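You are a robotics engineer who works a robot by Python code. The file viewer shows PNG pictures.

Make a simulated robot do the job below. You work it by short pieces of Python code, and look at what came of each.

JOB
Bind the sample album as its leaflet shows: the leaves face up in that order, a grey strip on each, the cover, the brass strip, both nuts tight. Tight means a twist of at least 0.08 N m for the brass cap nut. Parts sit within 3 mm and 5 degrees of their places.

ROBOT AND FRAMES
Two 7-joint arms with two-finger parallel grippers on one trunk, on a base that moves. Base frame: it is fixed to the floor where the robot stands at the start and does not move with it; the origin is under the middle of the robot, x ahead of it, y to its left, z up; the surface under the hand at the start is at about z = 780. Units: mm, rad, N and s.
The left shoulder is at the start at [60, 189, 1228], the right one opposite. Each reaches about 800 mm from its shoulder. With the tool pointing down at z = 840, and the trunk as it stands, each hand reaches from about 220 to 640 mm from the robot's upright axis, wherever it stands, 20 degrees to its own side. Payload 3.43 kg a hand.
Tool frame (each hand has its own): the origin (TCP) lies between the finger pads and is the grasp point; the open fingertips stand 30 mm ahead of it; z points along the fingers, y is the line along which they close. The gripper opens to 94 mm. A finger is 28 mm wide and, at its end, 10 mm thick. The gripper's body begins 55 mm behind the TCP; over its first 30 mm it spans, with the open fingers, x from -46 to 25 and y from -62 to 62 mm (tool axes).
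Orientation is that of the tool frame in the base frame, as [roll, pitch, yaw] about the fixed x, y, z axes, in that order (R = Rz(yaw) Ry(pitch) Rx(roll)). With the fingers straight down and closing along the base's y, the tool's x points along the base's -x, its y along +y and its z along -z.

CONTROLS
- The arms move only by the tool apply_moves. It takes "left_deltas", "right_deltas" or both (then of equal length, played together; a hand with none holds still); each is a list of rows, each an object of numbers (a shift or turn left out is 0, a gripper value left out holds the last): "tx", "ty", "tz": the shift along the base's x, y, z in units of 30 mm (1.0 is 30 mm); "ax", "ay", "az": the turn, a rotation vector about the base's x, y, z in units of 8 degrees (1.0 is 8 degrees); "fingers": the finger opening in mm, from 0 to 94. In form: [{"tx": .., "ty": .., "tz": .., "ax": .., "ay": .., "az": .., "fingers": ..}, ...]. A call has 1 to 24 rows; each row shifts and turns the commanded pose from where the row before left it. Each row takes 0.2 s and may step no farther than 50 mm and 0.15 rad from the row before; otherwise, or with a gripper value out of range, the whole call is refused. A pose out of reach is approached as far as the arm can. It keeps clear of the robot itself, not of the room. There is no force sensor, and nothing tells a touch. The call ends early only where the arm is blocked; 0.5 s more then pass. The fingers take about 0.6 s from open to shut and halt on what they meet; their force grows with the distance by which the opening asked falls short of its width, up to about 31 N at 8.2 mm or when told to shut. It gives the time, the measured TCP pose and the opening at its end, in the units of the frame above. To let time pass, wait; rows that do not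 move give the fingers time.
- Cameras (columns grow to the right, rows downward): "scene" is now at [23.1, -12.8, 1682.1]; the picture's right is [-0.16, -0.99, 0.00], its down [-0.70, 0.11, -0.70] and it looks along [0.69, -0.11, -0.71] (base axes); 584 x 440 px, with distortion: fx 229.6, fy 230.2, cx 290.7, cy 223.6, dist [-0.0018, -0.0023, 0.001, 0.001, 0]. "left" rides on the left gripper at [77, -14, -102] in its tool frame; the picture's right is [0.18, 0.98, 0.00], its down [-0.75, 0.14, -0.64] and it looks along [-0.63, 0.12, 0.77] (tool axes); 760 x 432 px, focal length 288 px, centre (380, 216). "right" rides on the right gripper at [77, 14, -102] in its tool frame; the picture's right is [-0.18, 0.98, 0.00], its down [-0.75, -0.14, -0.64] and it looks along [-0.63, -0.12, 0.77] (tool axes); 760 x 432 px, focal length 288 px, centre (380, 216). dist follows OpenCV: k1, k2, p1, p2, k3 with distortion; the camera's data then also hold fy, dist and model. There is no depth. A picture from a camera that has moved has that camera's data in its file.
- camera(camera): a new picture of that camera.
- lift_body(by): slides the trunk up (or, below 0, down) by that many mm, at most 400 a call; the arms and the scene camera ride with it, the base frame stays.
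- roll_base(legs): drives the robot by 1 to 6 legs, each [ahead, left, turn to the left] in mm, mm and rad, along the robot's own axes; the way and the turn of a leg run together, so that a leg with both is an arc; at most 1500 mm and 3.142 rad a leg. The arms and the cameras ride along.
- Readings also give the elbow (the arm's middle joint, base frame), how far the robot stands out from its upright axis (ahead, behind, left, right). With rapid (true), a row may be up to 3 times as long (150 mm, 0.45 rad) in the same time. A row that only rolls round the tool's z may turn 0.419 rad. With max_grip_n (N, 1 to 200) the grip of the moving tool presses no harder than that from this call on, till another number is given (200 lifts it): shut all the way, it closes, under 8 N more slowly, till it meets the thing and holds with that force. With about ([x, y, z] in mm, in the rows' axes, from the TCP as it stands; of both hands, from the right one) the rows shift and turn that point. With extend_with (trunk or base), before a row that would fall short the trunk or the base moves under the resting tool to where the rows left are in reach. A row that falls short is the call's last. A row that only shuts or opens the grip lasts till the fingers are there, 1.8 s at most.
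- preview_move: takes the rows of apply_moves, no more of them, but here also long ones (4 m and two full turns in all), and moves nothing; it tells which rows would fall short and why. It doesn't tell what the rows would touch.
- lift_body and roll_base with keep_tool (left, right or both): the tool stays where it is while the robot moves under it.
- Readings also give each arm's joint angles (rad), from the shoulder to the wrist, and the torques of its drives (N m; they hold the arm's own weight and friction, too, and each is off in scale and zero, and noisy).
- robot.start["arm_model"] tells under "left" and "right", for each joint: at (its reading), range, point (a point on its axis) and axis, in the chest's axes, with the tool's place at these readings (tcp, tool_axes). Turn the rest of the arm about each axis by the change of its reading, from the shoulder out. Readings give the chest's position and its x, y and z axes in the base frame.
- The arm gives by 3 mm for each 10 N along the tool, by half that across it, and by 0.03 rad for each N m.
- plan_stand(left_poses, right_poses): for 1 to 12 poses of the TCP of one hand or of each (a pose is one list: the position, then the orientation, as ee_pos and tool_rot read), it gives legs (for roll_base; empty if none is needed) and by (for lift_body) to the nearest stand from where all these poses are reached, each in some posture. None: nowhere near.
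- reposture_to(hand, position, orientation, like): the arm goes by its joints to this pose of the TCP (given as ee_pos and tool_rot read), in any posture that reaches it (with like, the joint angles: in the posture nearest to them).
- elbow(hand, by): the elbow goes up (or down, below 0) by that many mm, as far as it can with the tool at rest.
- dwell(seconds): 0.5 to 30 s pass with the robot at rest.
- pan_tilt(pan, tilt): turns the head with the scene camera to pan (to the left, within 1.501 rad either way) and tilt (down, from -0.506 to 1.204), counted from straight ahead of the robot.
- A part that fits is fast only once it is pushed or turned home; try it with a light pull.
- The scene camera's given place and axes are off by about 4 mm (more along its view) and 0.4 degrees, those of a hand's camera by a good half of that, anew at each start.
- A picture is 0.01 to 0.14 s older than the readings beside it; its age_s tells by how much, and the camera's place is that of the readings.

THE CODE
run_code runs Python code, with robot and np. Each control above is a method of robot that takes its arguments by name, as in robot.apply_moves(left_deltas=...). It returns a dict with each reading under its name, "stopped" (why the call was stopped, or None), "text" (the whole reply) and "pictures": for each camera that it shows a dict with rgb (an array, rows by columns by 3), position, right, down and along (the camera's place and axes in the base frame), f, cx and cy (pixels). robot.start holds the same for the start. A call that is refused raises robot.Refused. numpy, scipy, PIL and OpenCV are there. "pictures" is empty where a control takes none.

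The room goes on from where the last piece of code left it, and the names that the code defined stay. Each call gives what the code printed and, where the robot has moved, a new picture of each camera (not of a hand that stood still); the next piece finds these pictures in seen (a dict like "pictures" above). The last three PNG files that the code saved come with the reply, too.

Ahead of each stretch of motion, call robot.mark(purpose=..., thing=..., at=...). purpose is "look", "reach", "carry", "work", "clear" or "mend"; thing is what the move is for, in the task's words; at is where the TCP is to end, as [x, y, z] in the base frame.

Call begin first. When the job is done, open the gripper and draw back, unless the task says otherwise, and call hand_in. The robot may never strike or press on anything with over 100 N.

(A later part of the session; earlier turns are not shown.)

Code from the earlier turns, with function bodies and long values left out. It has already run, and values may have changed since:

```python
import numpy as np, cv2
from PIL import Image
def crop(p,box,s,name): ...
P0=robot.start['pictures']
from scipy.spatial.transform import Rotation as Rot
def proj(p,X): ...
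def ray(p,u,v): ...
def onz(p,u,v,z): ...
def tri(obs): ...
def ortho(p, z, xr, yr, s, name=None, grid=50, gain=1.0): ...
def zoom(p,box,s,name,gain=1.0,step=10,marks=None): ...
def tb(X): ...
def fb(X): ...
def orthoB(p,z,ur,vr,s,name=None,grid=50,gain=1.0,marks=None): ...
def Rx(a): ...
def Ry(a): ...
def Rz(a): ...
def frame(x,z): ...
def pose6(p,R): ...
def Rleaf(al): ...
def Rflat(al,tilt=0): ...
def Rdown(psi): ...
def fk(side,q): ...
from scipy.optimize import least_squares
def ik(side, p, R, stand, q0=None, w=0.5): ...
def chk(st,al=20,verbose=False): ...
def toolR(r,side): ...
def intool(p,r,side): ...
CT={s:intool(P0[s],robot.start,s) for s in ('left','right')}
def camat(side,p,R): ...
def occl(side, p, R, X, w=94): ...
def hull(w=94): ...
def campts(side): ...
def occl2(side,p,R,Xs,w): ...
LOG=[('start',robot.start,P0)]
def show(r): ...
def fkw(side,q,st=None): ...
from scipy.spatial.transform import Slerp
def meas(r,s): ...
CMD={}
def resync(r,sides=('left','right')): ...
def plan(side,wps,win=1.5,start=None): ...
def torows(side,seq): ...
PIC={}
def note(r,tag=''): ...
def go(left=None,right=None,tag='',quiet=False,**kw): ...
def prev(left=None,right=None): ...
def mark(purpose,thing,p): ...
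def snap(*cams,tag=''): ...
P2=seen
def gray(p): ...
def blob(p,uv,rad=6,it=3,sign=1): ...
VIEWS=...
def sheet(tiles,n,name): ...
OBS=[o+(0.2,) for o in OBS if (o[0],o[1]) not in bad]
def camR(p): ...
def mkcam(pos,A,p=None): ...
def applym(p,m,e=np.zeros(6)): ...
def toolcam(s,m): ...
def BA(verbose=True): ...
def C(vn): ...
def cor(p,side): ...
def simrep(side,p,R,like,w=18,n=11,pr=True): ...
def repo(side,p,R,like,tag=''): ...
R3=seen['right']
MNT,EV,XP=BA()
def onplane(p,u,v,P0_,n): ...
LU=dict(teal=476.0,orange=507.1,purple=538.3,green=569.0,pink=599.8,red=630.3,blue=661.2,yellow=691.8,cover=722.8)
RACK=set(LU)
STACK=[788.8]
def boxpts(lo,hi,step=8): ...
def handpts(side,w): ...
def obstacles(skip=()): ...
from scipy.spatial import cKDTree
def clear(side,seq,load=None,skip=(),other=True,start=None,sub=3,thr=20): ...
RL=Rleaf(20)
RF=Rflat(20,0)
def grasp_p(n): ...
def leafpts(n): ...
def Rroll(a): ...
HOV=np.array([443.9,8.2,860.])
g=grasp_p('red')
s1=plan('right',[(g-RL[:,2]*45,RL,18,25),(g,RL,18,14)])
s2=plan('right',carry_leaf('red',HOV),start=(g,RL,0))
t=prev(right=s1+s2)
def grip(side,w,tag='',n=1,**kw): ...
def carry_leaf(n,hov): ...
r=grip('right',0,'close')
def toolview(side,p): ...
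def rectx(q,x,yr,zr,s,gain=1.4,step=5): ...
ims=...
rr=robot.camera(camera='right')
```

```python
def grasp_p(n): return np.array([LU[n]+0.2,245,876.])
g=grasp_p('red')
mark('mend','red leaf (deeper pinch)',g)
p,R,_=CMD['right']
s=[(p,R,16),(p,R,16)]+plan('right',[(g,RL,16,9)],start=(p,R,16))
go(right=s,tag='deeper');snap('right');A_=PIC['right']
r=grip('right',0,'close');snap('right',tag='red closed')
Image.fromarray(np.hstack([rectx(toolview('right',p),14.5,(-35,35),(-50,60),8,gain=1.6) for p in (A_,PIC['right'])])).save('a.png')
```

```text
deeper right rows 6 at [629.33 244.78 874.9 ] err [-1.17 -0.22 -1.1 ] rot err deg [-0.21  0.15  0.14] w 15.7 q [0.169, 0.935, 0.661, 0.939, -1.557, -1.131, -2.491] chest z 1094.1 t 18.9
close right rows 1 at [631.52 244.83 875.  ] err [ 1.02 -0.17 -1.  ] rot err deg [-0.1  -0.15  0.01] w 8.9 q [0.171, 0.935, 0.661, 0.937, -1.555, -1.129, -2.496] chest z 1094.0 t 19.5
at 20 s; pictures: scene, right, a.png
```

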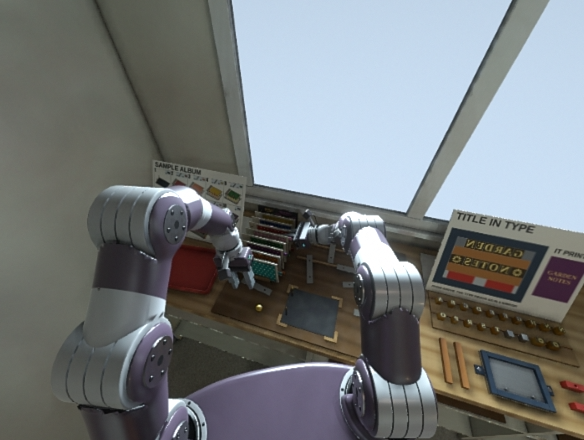

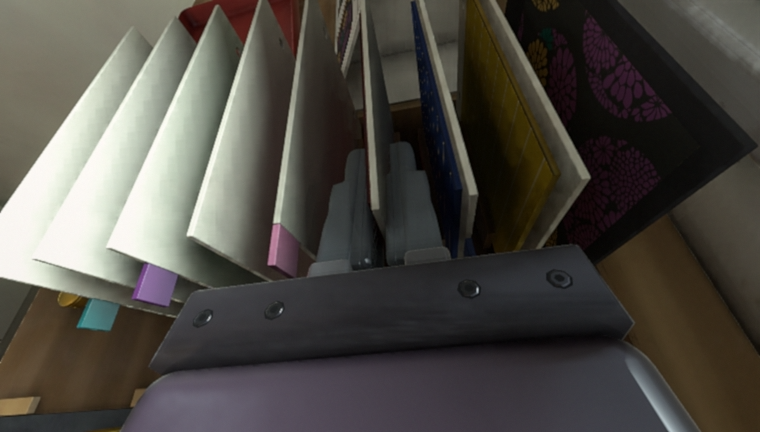

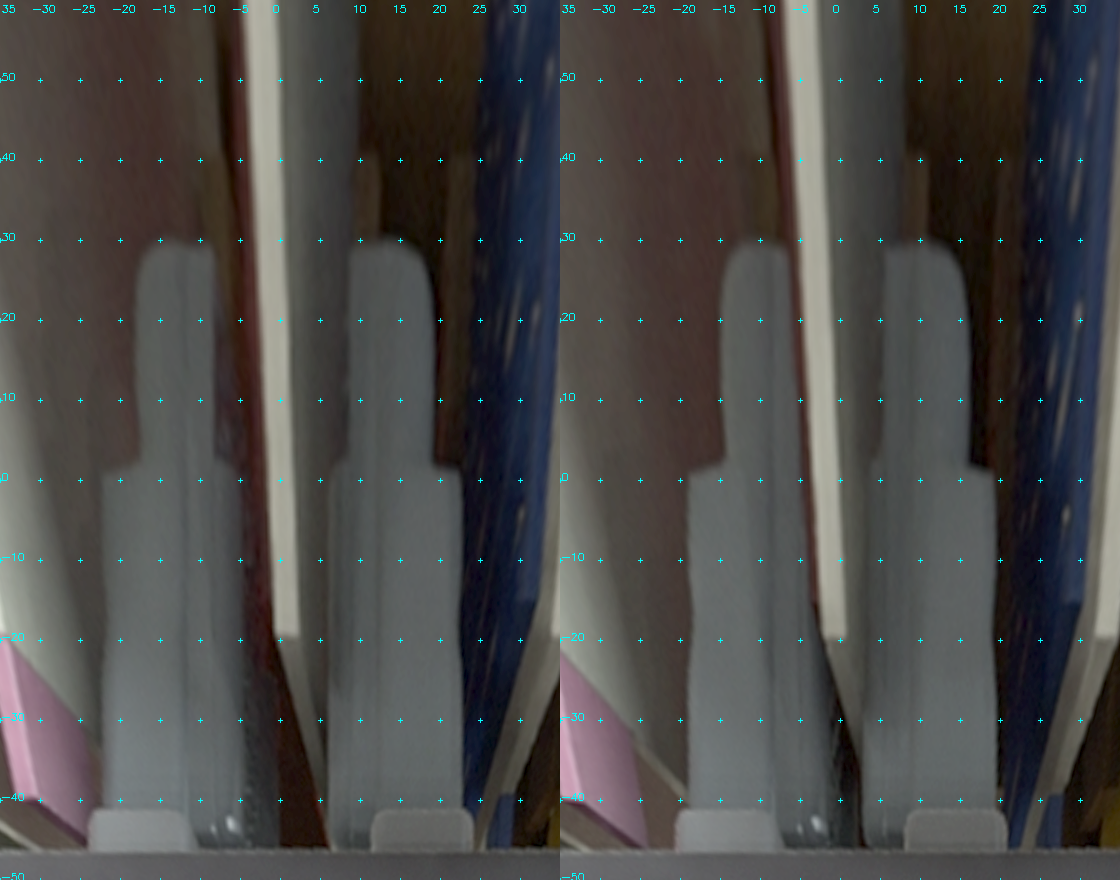

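```python
def carry_leaf(n,hov):
    u=CMD['right'][0][0]
    return [([u,241,900],RL,0,13),([u,53,908],RL,0,42),([u-0.45*(u-hov[0]),28,908],Rroll(55),0,40,0.145),([hov[0]+12,hov[1],hov[2]+14],RF,0,40,0.145),(hov,RF,0,12)]
HOV=np.array([437.2,25.2,860.])
s2=plan('right',carry_leaf('red',HOV))
o=clear('right',s2,leafpts('red'),skip=('red',))
if min(v[0] for k,v in o.items() if k[1] not in ('comb','board','bench'))>3:
    mark('carry','red leaf',HOV)
    go(right=s2,tag='hover');RACK.discard('red')
    snap('left','right',tag='red hover')
    zoom(PIC['left'],(120,10,300,190),6,'b.png',gain=1.3)
    zoom(PIC['right'],(250,0,500,290),4,'c.png',gain=1.4)
```

```text
clear 21 {('hand', 'board'): (19.5, 20), ('hand', 'stack'): (18.4, 20), ('hand', 'green'): (12.0, 0), ('hand', 'yellow'): (12.0, 0), ('hand', 'pink'): (11.7, 0), ('hand', 'blue'): (11.7, 0), ('load', 'board'): (1.5, 0), ('load', 'bench'): (7.0, 0), ('load', 'postF'): (11.2, 14), ('load', 'postN'): (12.2, 20), ('load', 'rails'): (6.7, 2), ('load', 'comb'): (0.0, 0), ('load', 'green'): (16.3, 9), ('load', 'pink'): (11.7, 8)}
hover right rows 21 at [435.56  23.17 859.4 ] err [-1.64 -2.03 -0.6 ] rot err deg [-0.14  0.01 -0.17] w 8.8 q [0.728, 0.967, 0.749, 1.342, -2.199, -1.618, -1.504] chest z 1095.1 t 24.0
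at 24 s; pictures: scene, right, b.png, c.png
```

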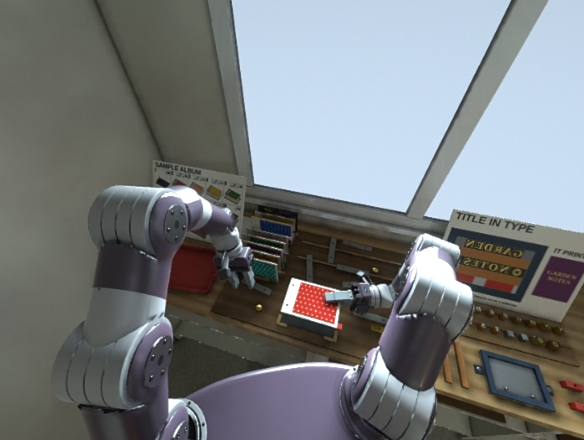

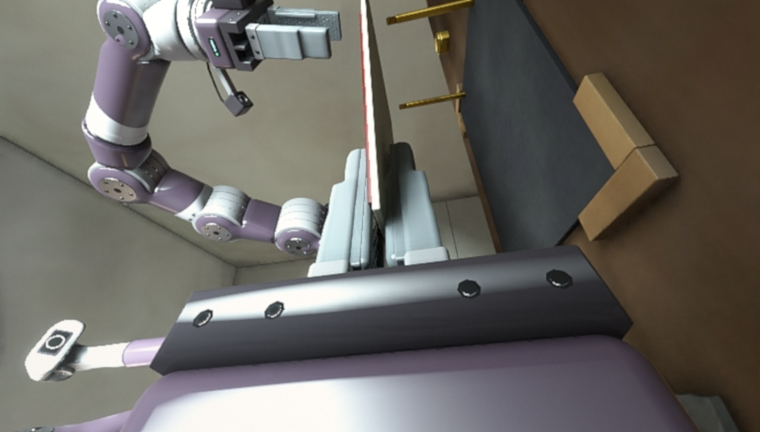

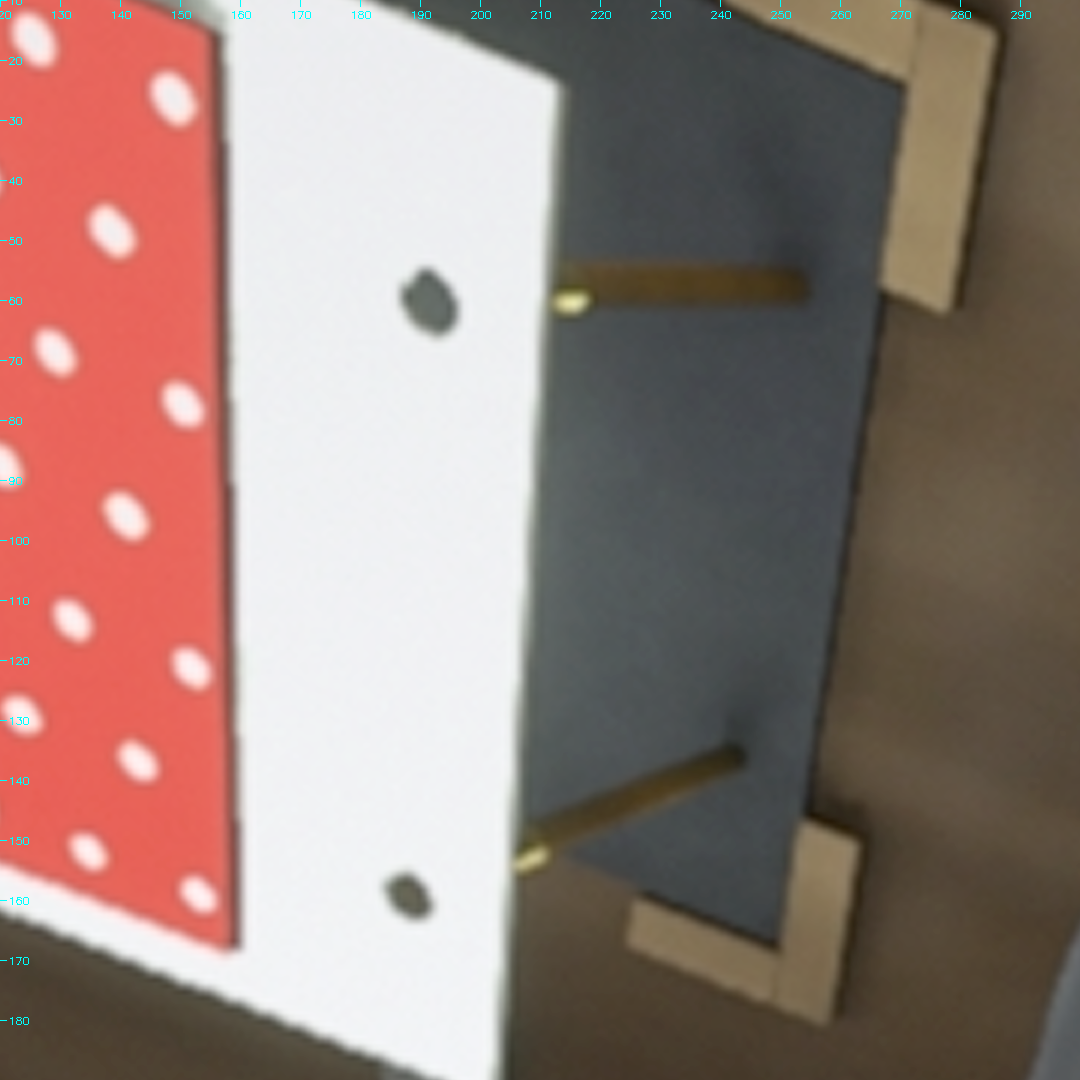

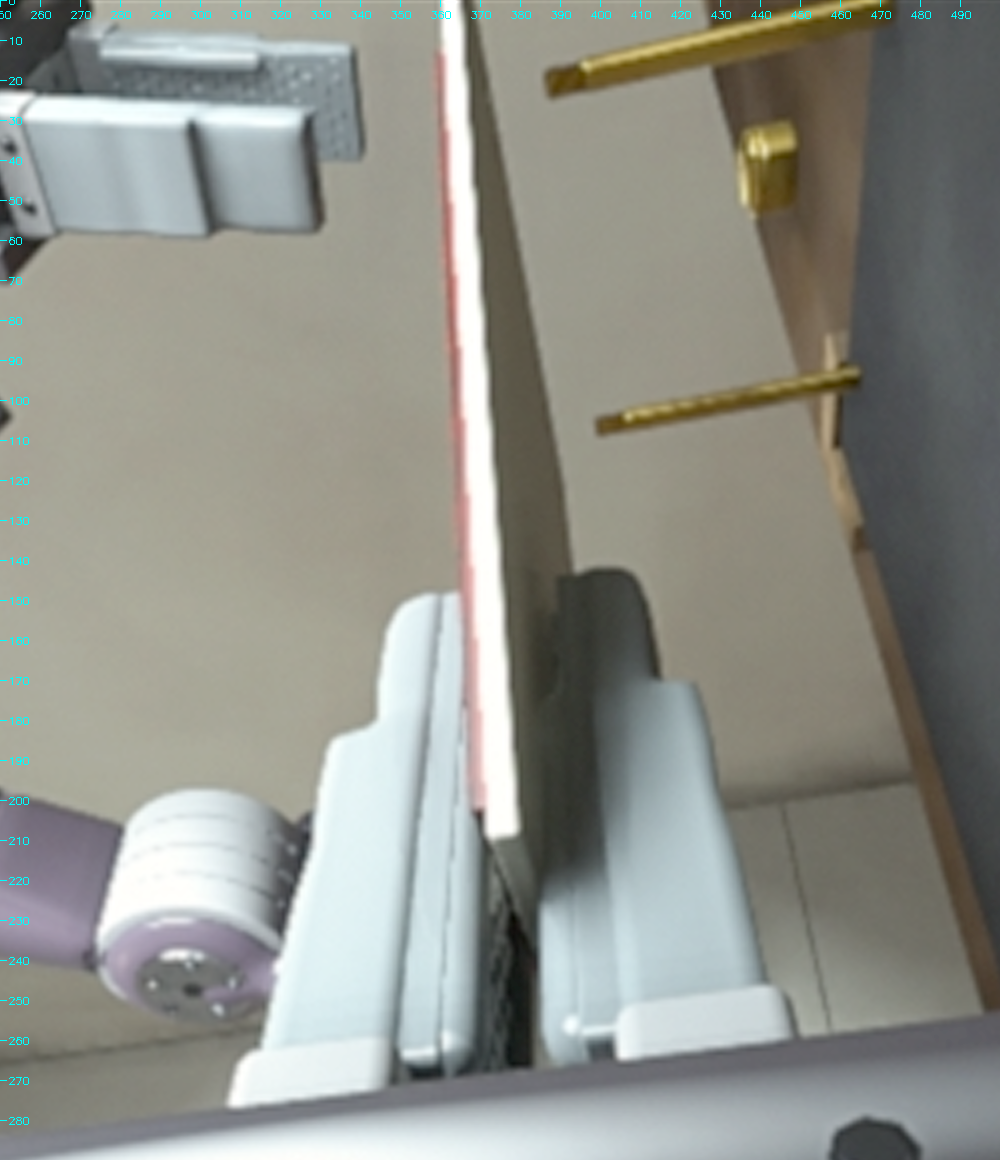

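```python
R4=PIC['right'];L4=PIC['left'];VIEWS['R4']=('right',R4)
Image.fromarray(np.vstack([zoom(R4,(360,5,420,35),18,None,gain=1.2,step=5),zoom(R4,(380,90,440,120),18,None,gain=1.2,step=5)])).save('a.png')
def avgpic(cam,n=4):
    ps=[robot.camera(camera=cam)['pictures'][cam] for _ in range(n)];q=dict(ps[-1]);q['rgb']=np.mean([p['rgb'] for p in ps],0).round().astype(np.uint8);return q
L2p=VIEWS['L2'][1]
Image.fromarray(np.vstack([zoom(L2p,(198,48,262,68),18,None,gain=1.0,step=5),zoom(L2p,(194,128,258,162),18,None,gain=1.0,step=5)])).save('b.png')
def subedge(g,p0,p1,n=41):
    # strongest gradient along the segment p0->p1
    t=np.linspace(0,1,n);P=np.outer(1-t,p0)+np.outer(t,p1)
    from scipy.ndimage import map_coordinates
    v=map_coordinates(g,[P[:,1],P[:,0]],order=3);d=np.abs(np.gradient(v));k=d.argmax();w=np.clip(d-0.5*d[k],0,None)*(abs(np.arange(n)-k)<n/6)
    return (P*w[:,None]).sum(0)/w.sum()
g=gray(R4)
for y in (5,20,40,60,80,100,120,135):
    x=366+27*y/143;print(y,subedge(g,[x-3,y],[x+3,y]))
zoom(R4,(350,0,400,215),5,'c.png',gain=1.0,step=10)
```

```text
5 [365.63   5.  ]
20 [367.1  20. ]
40 [375.8  40. ]
60 [379.54  60.  ]
80 [383.25  80.  ]
100 [387.11 100.  ]
120 [390.6 120. ]
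135 [392.38 135.  ]
at 24 s; pictures: a.png, b.png, c.png
```

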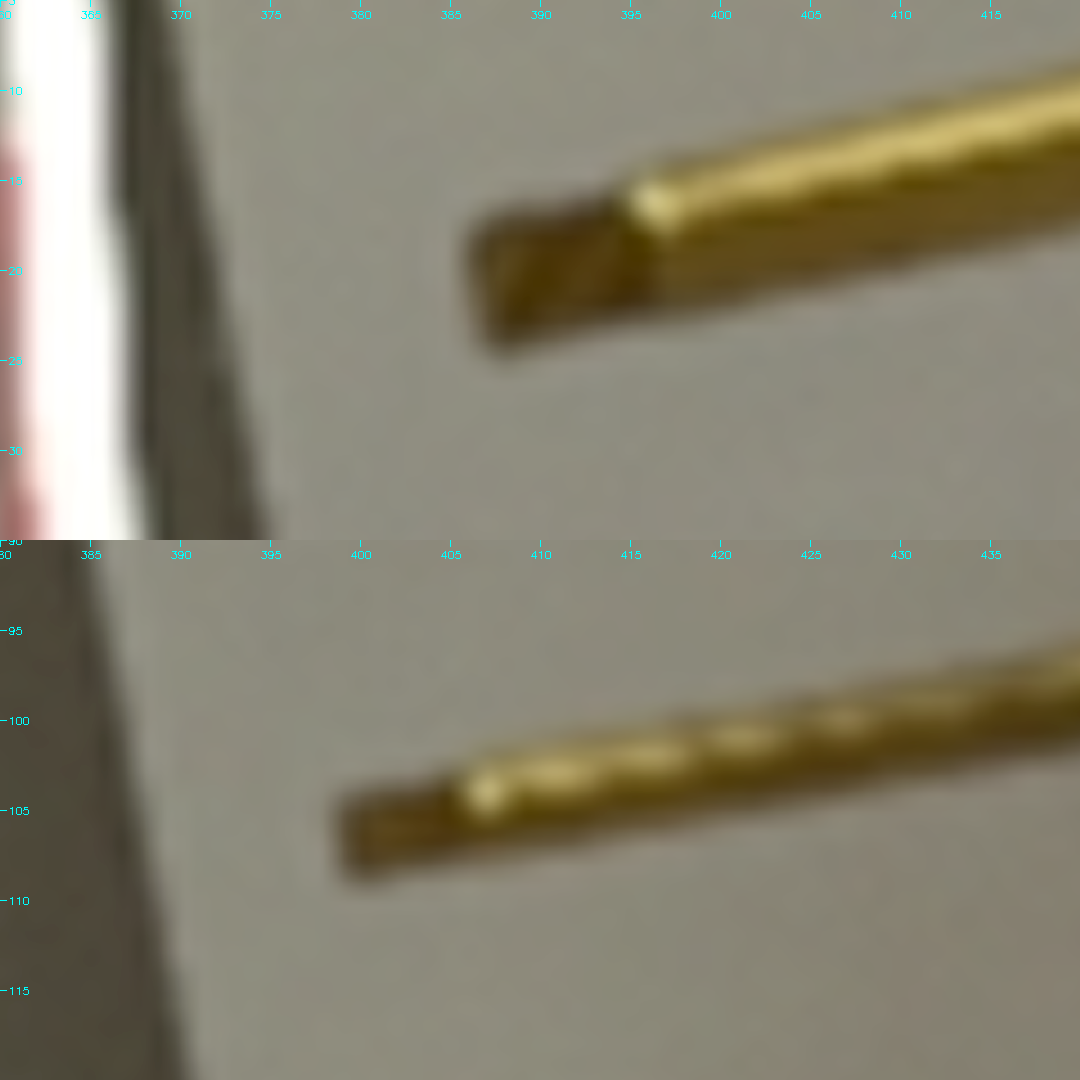

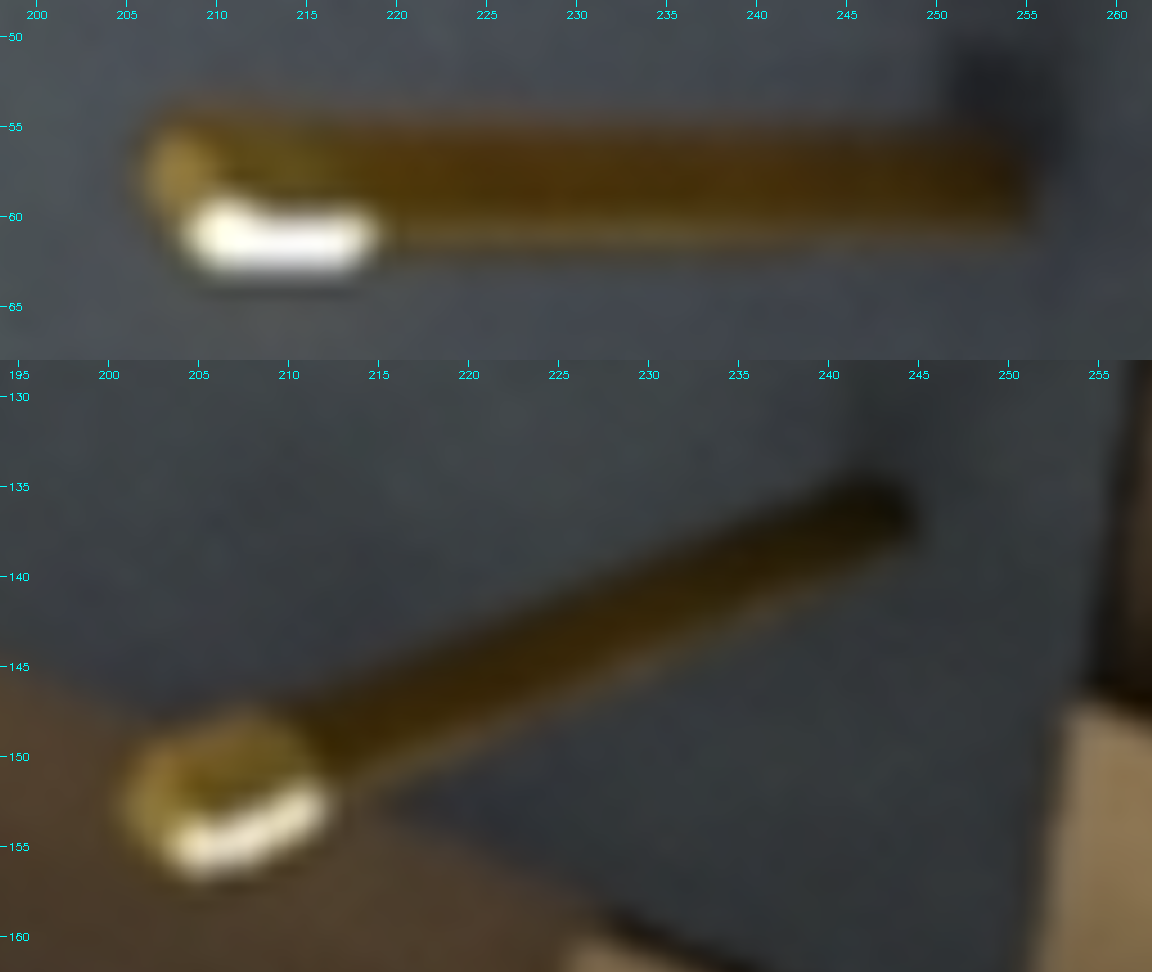

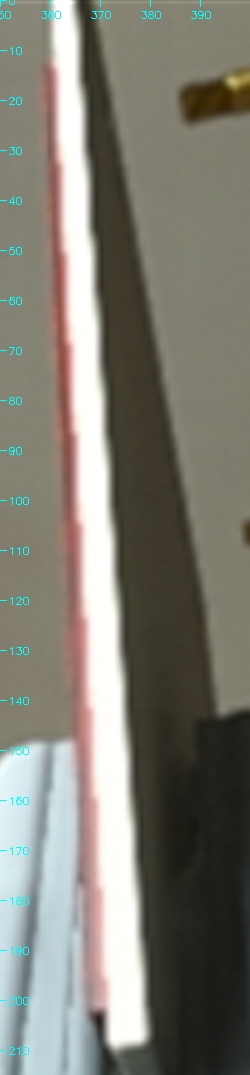

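```python
OBS=[o for o in OBS if not(o[0]=='L2' and o[1] in('PNt','PFt'))]+[('L2','PNt',208.8,58.15,0.2),('L2','PFt',203.25,152.7,0.2),('R4','PFt',386.6,20.8,0.25),('R4','PNt',399,106.5,0.25),('R4','PNb',464.7,93.4,0.45)]
MNT,EV,XP=BA()
PFt,PNt=XP['PFt'].copy(),XP['PNt'].copy();ZT=(PFt[2]+PNt[2])/2
def track(ref,cur,uv,h=11,guess=(0,0)):
    x,y=int(round(uv[0])),int(round(uv[1]));a=gray(ref).astype(np.float32);b=gray(cur).astype(np.float32)
    hy0=min(h,y);T=a[y-hy0:y+h+1,x-h:x+h+1]
    M=np.array([[1,0,x-h+guess[0]],[0,1,y-hy0+guess[1]]],np.float32)
    try: cc,M=cv2.findTransformECC(T,b,M,cv2.MOTION_TRANSLATION,(3,60,1e-5),None,1)
    except cv2.error: return None,0
    return np.array([M[0,2]-(x-h),M[1,2]-(y-hy0)]),cc
REF={'cam':C('L2')}
REF['pts']=[tb(onz(REF['cam'],u,v,z)) for u,v,z in [(286,16,790),(279,62,790),(258,181,790),(263,150,790),(558,103,785),(570,182,805),(697,385,805),(358,94,798)]]
def regleft(p,verbose=False):
    c0=REF['cam'];g=cor(p,'left');X=[];Y=[]
    for P in REF['pts']:
        uv=proj(c0,fb(P));gs=proj(g,fb(P))-uv
        d,cc=track(c0,p,uv,guess=gs if np.abs(gs).max()>3 else (0,0))
        if verbose: print(uv.round(),d,round(cc,3))
        if cc>0.93: X.append(fb(P));Y.append(uv+d)
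    X=np.array(X);Y=np.array(Y)
    f=lambda e:np.r_[((proj(applym(c0,np.zeros(6),e),X)-Y)/0.08).ravel(),e[:3]/2,e[3:]/0.004]
    s=least_squares(f,np.zeros(6),x_scale=[1,1,1,.003,.003,.003],loss='soft_l1');c=applym(c0,np.zeros(6),s.x);c['rgb']=p['rgb']
    if verbose or len(X)<5: print('reg',len(X),s.x[:3],np.degrees(s.x[3:]),np.abs(proj(c,X)-Y).max())
    return c
def regright(p,obs):
    c0=cor(p,'right');X=np.array([fb(o[0]) for o in obs]);Y=np.array([o[1] for o in obs])
    f=lambda e:np.r_[((proj(applym(c0,np.zeros(6),e),X)-Y)/0.25).ravel(),e[:3]/0.7,e[3:]/0.001]
    s=least_squares(f,np.zeros(6),x_scale=[1,1,1,.003,.003,.003]);c=applym(c0,np.zeros(6),s.x);c['rgb']=p['rgb'];return c,s.x
cl=regleft(L4,True)
hn=blob(L4,(191.5,60),9);hf=blob(L4,(188,159),8);print(hn,hf)
for z in (856,858,860,862):
    a=tb(onz(cl,*hn[:2],z));b=tb(onz(cl,*hf[:2],z));print(z,a-PNt,b-PFt,np.linalg.norm(a-b))
cr=C('R4')
for uv in [(375.8,40),(379.54,60),(383.25,80),(387.11,100),(390.6,120)]: print(onplane(cr,*uv,[0,171.5,0],[0,1,0]))
for uv in [(366.2,10),(371,80),(375,150),(379.5,208)]: print('far edge bottom',onplane(cr,*uv,[0,0,0]+np.array([466,0,0]),[1,0,0]))
```

```text
rms 0.526093864539944 []
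tip [14.41 27.59]
left cam in tool [ 74.54 -15.07 -99.59] [0.06 0.11 0.34]
right cam in tool [  76.82   12.97 -100.41] [-0.06 -0.12  0.2 ]
L0 [-0.02 -0.23  0.53] [-0.02 -0.01 -0.03]
L1 [-0.12 -0.24  0.06] [-0.01  0.   -0.02]
L2 [-0.2   0.32 -0.37] [0.12 0.01 0.02]
R0 [-0.42 -0.13  0.32] [-0.02  0.01 -0.02]
R1 [ 0.62 -0.04  0.25] [-0.02 -0.02  0.01]
R2 [-0.01  0.26 -0.22] [ 0.01 -0.02  0.02]
R3 [ 0.64  1.43 -0.03] [ 0.02 -0.01 -0.11]
R4 [-0.24 -0.65 -0.34] [-0.01  0.01  0.03]
A1 [531.88 118.17 791.6 ]
A2 [599.5  135.28 797.08]
B1 [640.54  56.15 792.2 ]
B2 [710.    59.19 800.27]
C1 [602.9    3.23 797.3 ]
C2 [602.37 -66.77 797.29]
D1 [543.15 -27.1  789.65]
D2 [561.87 -94.53 789.52]
E1 [445.95 -77.2  789.59]
E2 [ 444.44 -147.15  789.57]
F1 [ 565.15 -207.18  793.32]
F2 [ 634.62 -208.05  801.87]
H1 [435.87 261.   789.59]
H2 [447.71 330.   789.59]
Jfl [481.44 183.62 791.39]
Jfr [480.93 -10.58 791.39]
Jnl [333.25 183.85 791.38]
Jnr [332.67  -9.51 791.39]
PFb [442.93 160.68 790.08]
PFt [442.9  160.67 845.56]
PNb [372.91 161.   790.07]
PNt [372.94 161.02 845.58]
[286.  16.] [-0.54 -1.13] 0.995
[279.  62.] [-0.5  -1.03] 0.994
[258. 181.] [-0.46 -0.27] 0.992
[263. 150.] [-0.46 -0.38] 0.995
[558. 103.] [ 0.58 -0.97] 0.996
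[570. 182.] [ 0.75 -0.16] 0.975
[697. 385.] [1.07 0.41] 0.997
[358.  94.] [-0.33 -0.82] 0.986
reg 8 [ 0.73  0.04 -0.76] [-0.02  0.01 -0.01] 0.2835534634499197
[191.63  60.47 160.33  83.03] [188.12 159.38 172.    48.88]
856 [ 3.46 -3.36 10.42] [ 4.28 -3.61 10.44] 70.78464369265002
858 [ 2.92 -1.9  12.42] [ 3.   -2.14 12.44] 70.04193304280567
860 [ 2.38 -0.43 14.42] [ 1.72 -0.67 14.44] 69.29922239296148
862 [ 1.84  1.03 16.42] [ 0.43  0.8  16.44] 68.55651174311718
[426.42 171.5  855.32]
[411.11 171.5  855.31]
[393.78 171.5  855.32]
[373.96 171.5  855.2 ]
[351.19 171.5  855.4 ]
far edge bottom [466.   127.97 855.55]
far edge bottom [466.    67.75 856.  ]
far edge bottom [466.    27.47 856.6 ]
far edge bottom [466.     2.87 856.58]
at 24 s; pictures: none, as the robot has not moved
```

```python
from scipy.ndimage import map_coordinates
def samp(g,P): P=np.asarray(P,float);return map_coordinates(g,[P[...,1],P[...,0]],order=1,mode='nearest')
def tip_right(p,c,P):
    g=gray(p);a=proj(c,fb(P));b=proj(c,fb(P-[0,0,4]));d=(b-a)/np.linalg.norm(b-a);n=np.array([-d[1],d[0]]);L_=np.linalg.norm(b-a)
    s=np.arange(-8,8.01,0.25);pr=np.mean([samp(g,a+d*t+np.outer(s,n)) for t in np.linspace(L_*0.6,L_*1.1,4)],0)
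    w=np.clip(np.median(np.r_[pr[:6],pr[-6:]])-pr,0,None);w=np.clip(w-0.3*w.max(),0,0.4*w.max());a=a+n*(w*s).sum()/w.sum()
    s=np.arange(-2.6,4.01,0.1);pr=np.mean([samp(g,a+n*t+np.outer(s,d)) for t in (-0.8,0,0.8)],0)
    dd=-np.gradient(pr);w=np.clip(dd-0.5*dd.max(),0,None);return a+d*(w*s).sum()/w.sum()
def spine_right(p,c,v=172.):
    g=gray(p);out=[]
    for y in (42,52,62,72,82,92,102,112):
        x=375.8+(y-40)*0.1875
        s=np.arange(-3.5,3.51,0.1);pr=np.mean([samp(g,np.c_[x+s+0.1875*k,np.full_like(s,y+k)]) for k in (-2,-1,0,1,2)],0)
        dd=np.gradient(pr);w=np.clip(dd-0.5*dd.max(),0,None);out.append(onplane(c,x+(w*s).sum()/w.sum(),y,[0,v,0],[0,1,0]))
    out=np.array(out);return np.polyfit(out[:,0],out[:,2],1)
def leaf_meas(th=2.75,sign=1,guess=None,pics=True,vs=172.):
    S_=snap('left','right');pl,pr=S_['left'],S_['right'];cl=regleft(pl);cr=cor(pr,'right')
    tz=[onplane(cr,*tip_right(pr,cr,P),P,[0,1,0])[2] for P in (PNt,PFt)]
    k=spine_right(pr,cr,vs);gap=np.array([np.polyval(k,P[0])-t for P,t in zip((PNt,PFt),tz)])
    H=[];uvs=[]
    for P,gp in zip((PNt,PFt),gap):
        z=ZT+gp+th;uv=proj(cl,fb([P[0],P[1],z]));b=blob(pl,uv,12,sign=sign,it=2);b=blob(pl,b[:2],8,sign=sign);uvs.append(b[:2]);H.append(tb(onz(cl,*b[:2],z)))
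    H=np.array(H);off=H-[PNt,PFt];yaw=np.degrees((off[1,1]-off[0,1])/70)
    print('gap',gap,'off near',off[0,:2],'far',off[1,:2],'spacing',round(np.linalg.norm(H[0]-H[1]),2),'yaw',round(yaw,2))
    if pics:
        mk=[proj(cl,fb([P[0],P[1],h[2]])) for P,h in zip((PNt,PFt),H)]
        im=[zoom(pl,(m[0]-16,m[1]-12,m[0]+24,m[1]+12),12,None,step=0,marks=[m])[:286,:478] for m in mk]
        im2=zoom(pr,(340,0,440,130),4.4,None,step=0)[:572,:440]
        Image.fromarray(np.hstack([np.vstack(im),im2])).save('a.png')
    return dict(gap=gap,off=off,yaw=yaw,H=H)
def nudge(side,m,dz,rows=None,yawfix=True,tag='',v=6):
    p,R,w=CMD[side];c=m['H'].mean(0);Q=Rz(-m['yaw']) if yawfix else np.eye(3)
    p2=c+Q@(p-c)-np.r_[m['off'].mean(0)[:2],0]+[0,0,dz]
    return go(**{side:plan(side,[(p2,Q@R,w,v)],win=1.0)},tag=tag)
m=leaf_meas()
nudge('right',m,2.2-m['gap'].mean(),tag='align')
m=leaf_meas()
```

```text
gap [9.27 9.29] off near [ 3.05 -2.21] far [ 3.26 -2.42] spacing 70.17 yaw -0.18
align right rows 3 at [434.02  27.31 853.4 ] err [-0.44 -0.29  0.48] rot err deg [-0.15 -0.12  0.22] w 8.8 q [0.712, 0.988, 0.75, 1.328, -2.194, -1.613, -1.511] chest z 1095.1 t 24.9
gap [2.34 2.32] off near [0.   1.67] far [0.05 1.83] spacing 70.01 yaw 0.13
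at 25 s; pictures: scene, right, a.png
```

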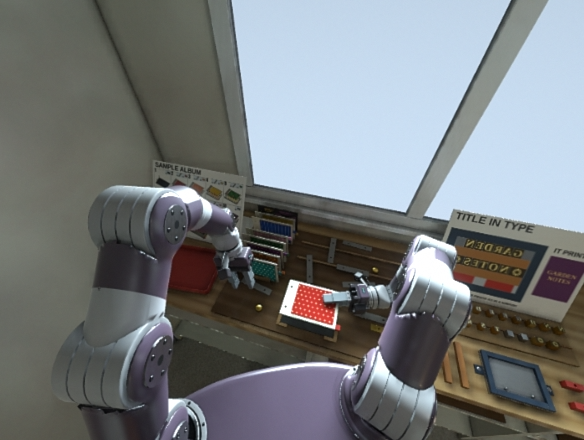

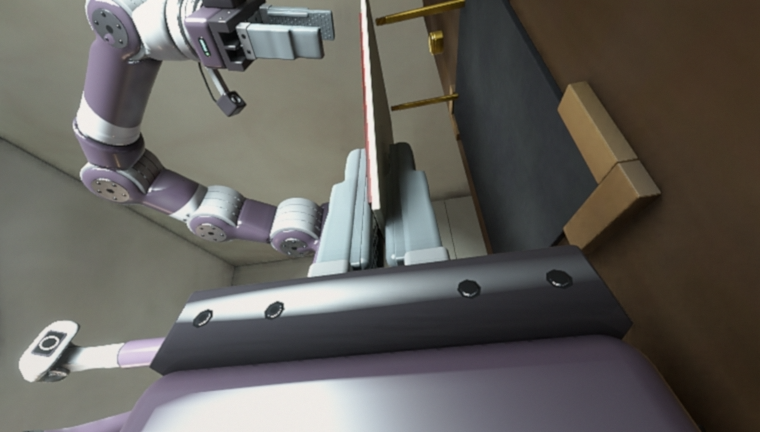

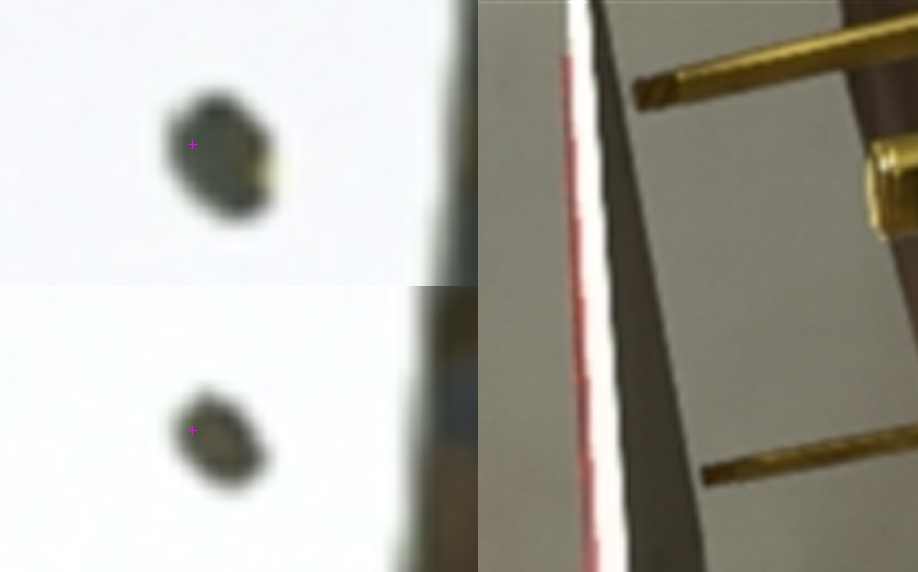

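```python
nudge('right',m,1.0-m['gap'].mean(),yawfix=False,tag='align2')
m=leaf_meas()
```

```text
align2 right rows 2 at [434.57  25.24 852.2 ] err [ 0.13 -0.6   0.61] rot err deg [-0.17 -0.06  0.22] w 8.8 q [0.719, 0.997, 0.747, 1.319, -2.199, -1.614, -1.51] chest z 1095.1 t 25.6
gap [2.96 1.21] off near [-0.79  2.04] far [-0.41  1.18] spacing 70.36 yaw -0.71
at 26 s; pictures: scene, a.png
```

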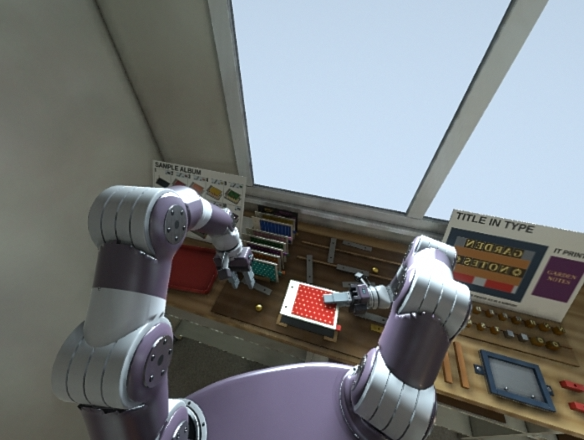

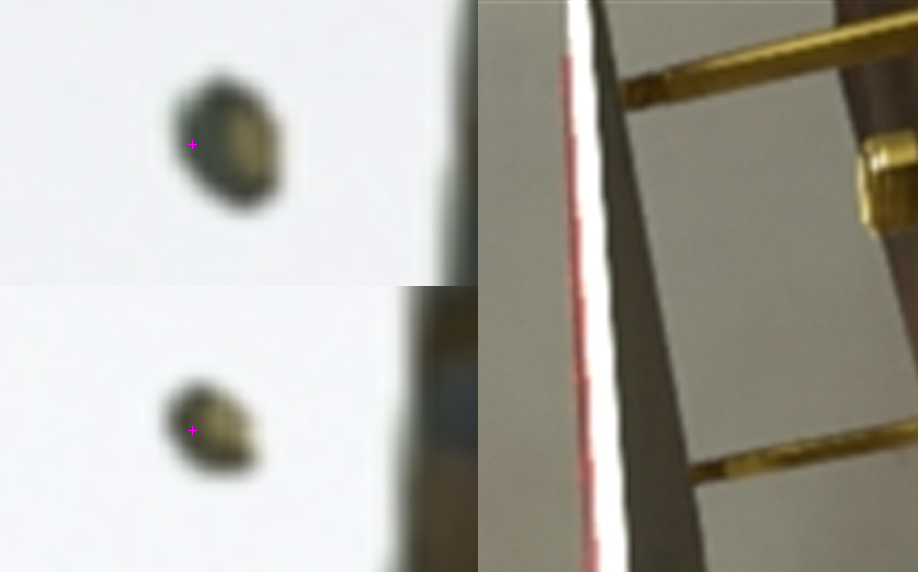

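```python
def circ(c,X,z,r0=3.2,sign=1,it=2,frac=0.4):
    """fit the rim of a hole lying in the plane z; c camera with rgb"""
    g=gray(c)*sign;X=np.array([X[0],X[1],z],float);th=np.arange(48)*2*np.pi/48;D=np.c_[np.cos(th),np.sin(th),0*th];rs=np.arange(r0+3.2,0.5,-0.05)
    for _ in range(it):
        uv=proj(c,fb(X+D[:,None,:]*rs[None,:,None]));I=map_coordinates(g,[uv[...,1],uv[...,0]],order=3,mode='nearest')
        bg=np.median(I[:,:16]);lo=np.percentile(I[:,rs<r0],25);thr=bg-frac*(bg-lo)
        E=[X[:2]+D[i,:2]*rs[np.argmax(I[i]<thr)] for i in range(48) if (I[i]<thr).any() and I[i,0]>thr];E=np.array(E)
        s=least_squares(lambda x:np.linalg.norm(E-x[:2],axis=1)-x[2],[X[0],X[1],r0],loss='cauchy',f_scale=0.12);X[:2]=s.x[:2]
    return X,s.x[2],np.median(np.abs(s.fun)),len(E)
def holes(cl,z,sign=1,guess=None):
    H=[];info=[]
    for i,P in enumerate((PNt,PFt)):
        if guess is None:
            b=blob(cl,proj(cl,fb([P[0],P[1],z])),12,sign=sign,it=2);g0=tb(onz(cl,*b[:2],z))
        else: g0=guess[i]
        X,rad,e,n=circ(cl,g0,z,sign=sign);H.append(X);info.append((round(rad,2),round(e,2),n))
    return np.array(H),info
hist=[l[2] for l in LOG if 'left' in l[2] and 'right' in l[2]][-3:]
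for S_ in hist:
    cl=regleft(S_['left']);H,info=holes(cl,850);o=tb(cl['position']);k=70/np.linalg.norm(H[0]-H[1]);H2=o+(H-o)*k
    print('by spacing: gap',H2[0,2]-ZT-2.75,'off',(H2-[PNt,PFt])[:,:2].ravel(),info)
    cr=cor(S_['right'],'right');kk=spine_right(S_['right'],cr);print('  spine z',np.polyval(kk,[373,443]))
    d,cc=track(R4,S_['right'],(464,93),h=7,guess=proj(cr,fb(XP['PNb']))-proj(cor(R4,'right'),fb(XP['PNb'])));print('  post base z',onplane(cr,464.7+d[0],93.4+d[1],PNt,[0,1,0]),cc)
```

```text
by spacing: gap 0.18097132878733646 off [ 1.09 32.52 -2.13 11.76] [(np.float64(5.09), np.float64(0.9), 21), (np.float64(5.95), np.float64(0.0), 3)]
  spine z [855.69 855.64]
  post base z [374.37 161.02 790.56] 0.9993828082333204
by spacing: gap 2.378485561451839 off [-0.01  1.71  0.03  1.84] [(np.float64(3.1), np.float64(0.09), 48), (np.float64(3.08), np.float64(0.07), 48)]
  spine z [849.02 848.98]
  post base z [372.91 161.02 790.39] 0.9775857467655172
by spacing: gap 0.9114011509174134 off [-0.28  0.64 -0.24  1.01] [(np.float64(3.15), np.float64(0.08), 48), (np.float64(3.07), np.float64(0.09), 48)]
  spine z [846.6  846.47]
  post base z [372.63 161.02 789.12] 0.9691647582946579
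at 26 s; pictures: none, as the robot has not moved
```

```python
p,R,w=CMD['right']
mark('work','red leaf (thread onto the posts)',p+[0.2,-1.1,-6.5])
s=[(p+[0.2,-1.1,0],R,w),(p+[0.2,-1.1,-0.8],R,w),(p+[0.2,-1.1,-2.5],R,w),(p+[0.2,-1.1,-4.5],R,w),(p+[0.2,-1.1,-6.5],R,w)]
r=go(right=s,tag='thread');print(r['right_joint torques'])
S_=snap('left','right')
Image.fromarray(np.hstack([zoom(S_['left'],(170,20,290,185),5,None,gain=1.0)[:820],zoom(S_['right'],(330,0,480,164),5,None)[:820]])).save('a.png')
```

```text
thread right rows 5 at [435.3   23.71 845.9 ] err [ 0.66 -1.03  0.81] rot err deg [-0.17 -0.06  0.22] w 8.8 q [0.721, 1.018, 0.744, 1.302, -2.201, -1.614, -1.51] chest z 1095.1 t 27.0
[-0.1, -12.88, -6.58, -0.95, 0.12, -1.15, 0.03]
at 27 s; pictures: scene, right, a.png
```

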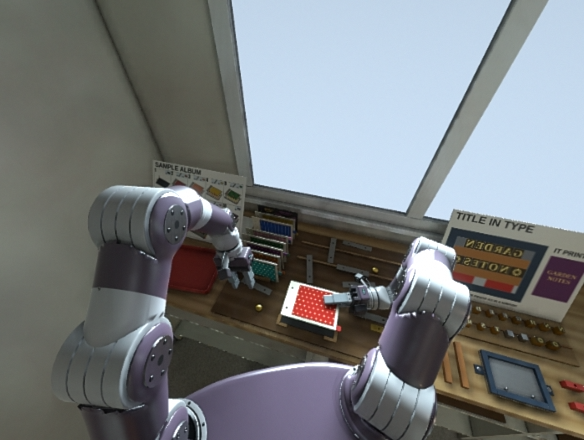

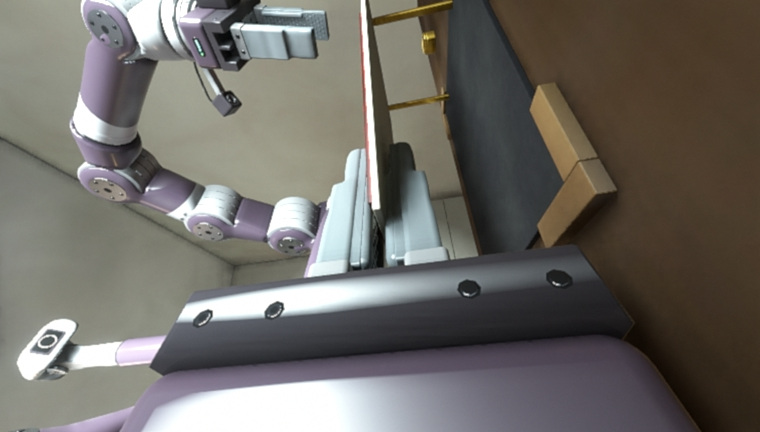

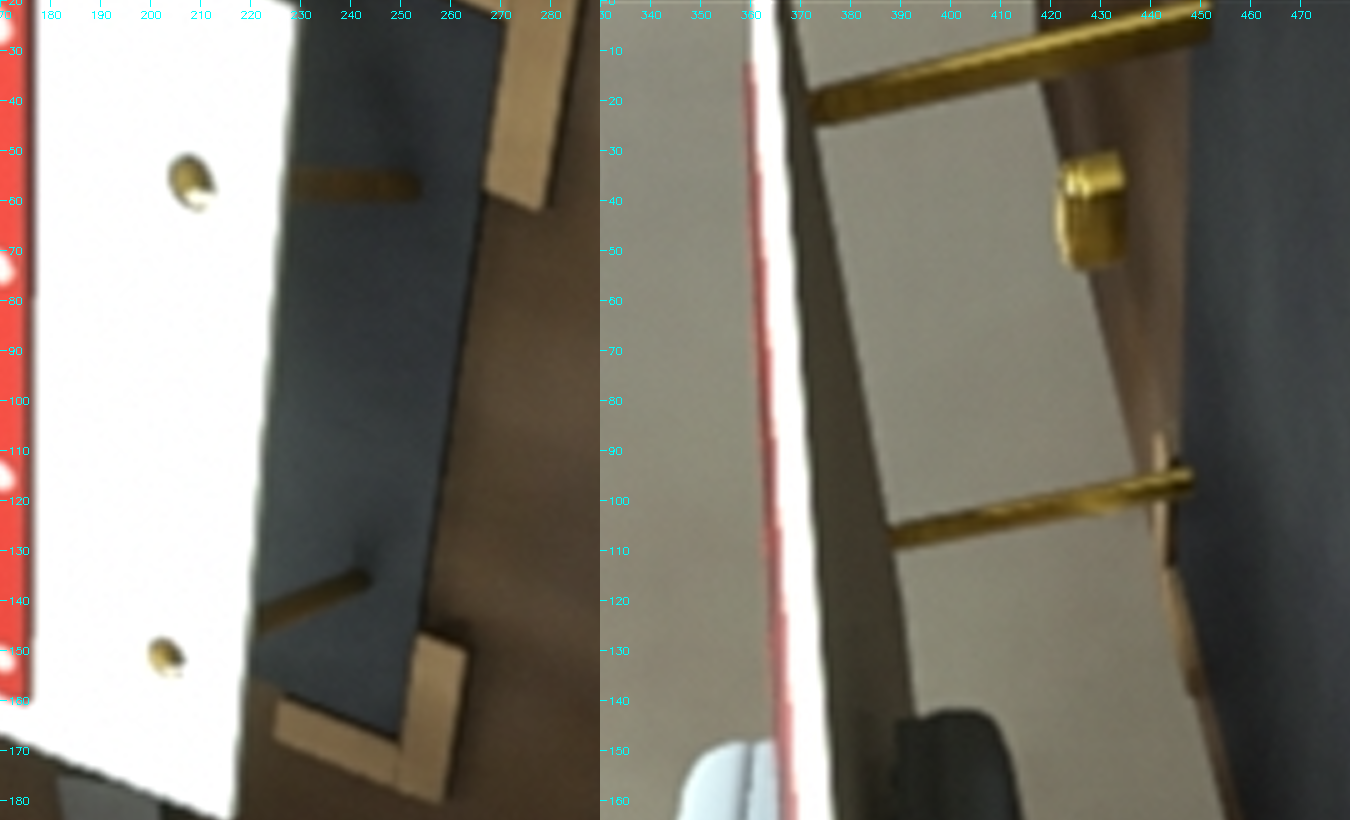

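```python
def tilt_seq(side,dth,zT_end,n,start=None):
    p,R,w=start or CMD[side];H=np.array([407.9,160.85,0.]);H[2]=p[2]+(H[1]-p[1])*(R[:,1]@[0,1,0])/-(R[:,1]@[0,0,1])-2.3;d=H-p;out=[]
    for k in range(1,n+1):
        t=k/n;t=t*t*(3-2*t)*0.5+0.5*t;Q=Rx(-dth*t);d2=Q@d
        out.append((np.array([H[0]-d2[0],H[1]-d2[1],p[2]+(zT_end-p[2])*t]),Q@R,w))
    return out
s=tilt_seq('right',12,841,7)
STACK[0]=790
clear('right',s+[(s[-1][0],s[-1][1],52)],skip=('postF','postN'))
mark('work','red leaf (down the posts)',s[-1][0])
r=go(right=s,tag='lower');print(r['right_joint torques'])
S_=snap('left','right')
Image.fromarray(np.hstack([zoom(S_['left'],(150,0,310,200),4,None,gain=1.0)[:800],zoom(S_['right'],(300,0,500,200),4,None)[:800]])).save('a.png')
```

```text
clear 8 {('hand', 'board'): (4.8, 0), ('hand', 'bench'): (10.3, 0), ('hand', 'stack'): (7.8, 0)}
lower right rows 7 at [436.46  28.7  839.6 ] err [ 1.82  0.5  -1.4 ] rot err deg [-0.05 -0.07  0.06] w 8.8 q [0.696, 0.881, 0.77, 1.401, -2.194, -1.424, -1.426] chest z 1095.1 t 28.8
[0.06, -13.03, -5.98, -0.41, 0.07, -1.13, 0.02]
at 29 s; pictures: scene, right, a.png
```

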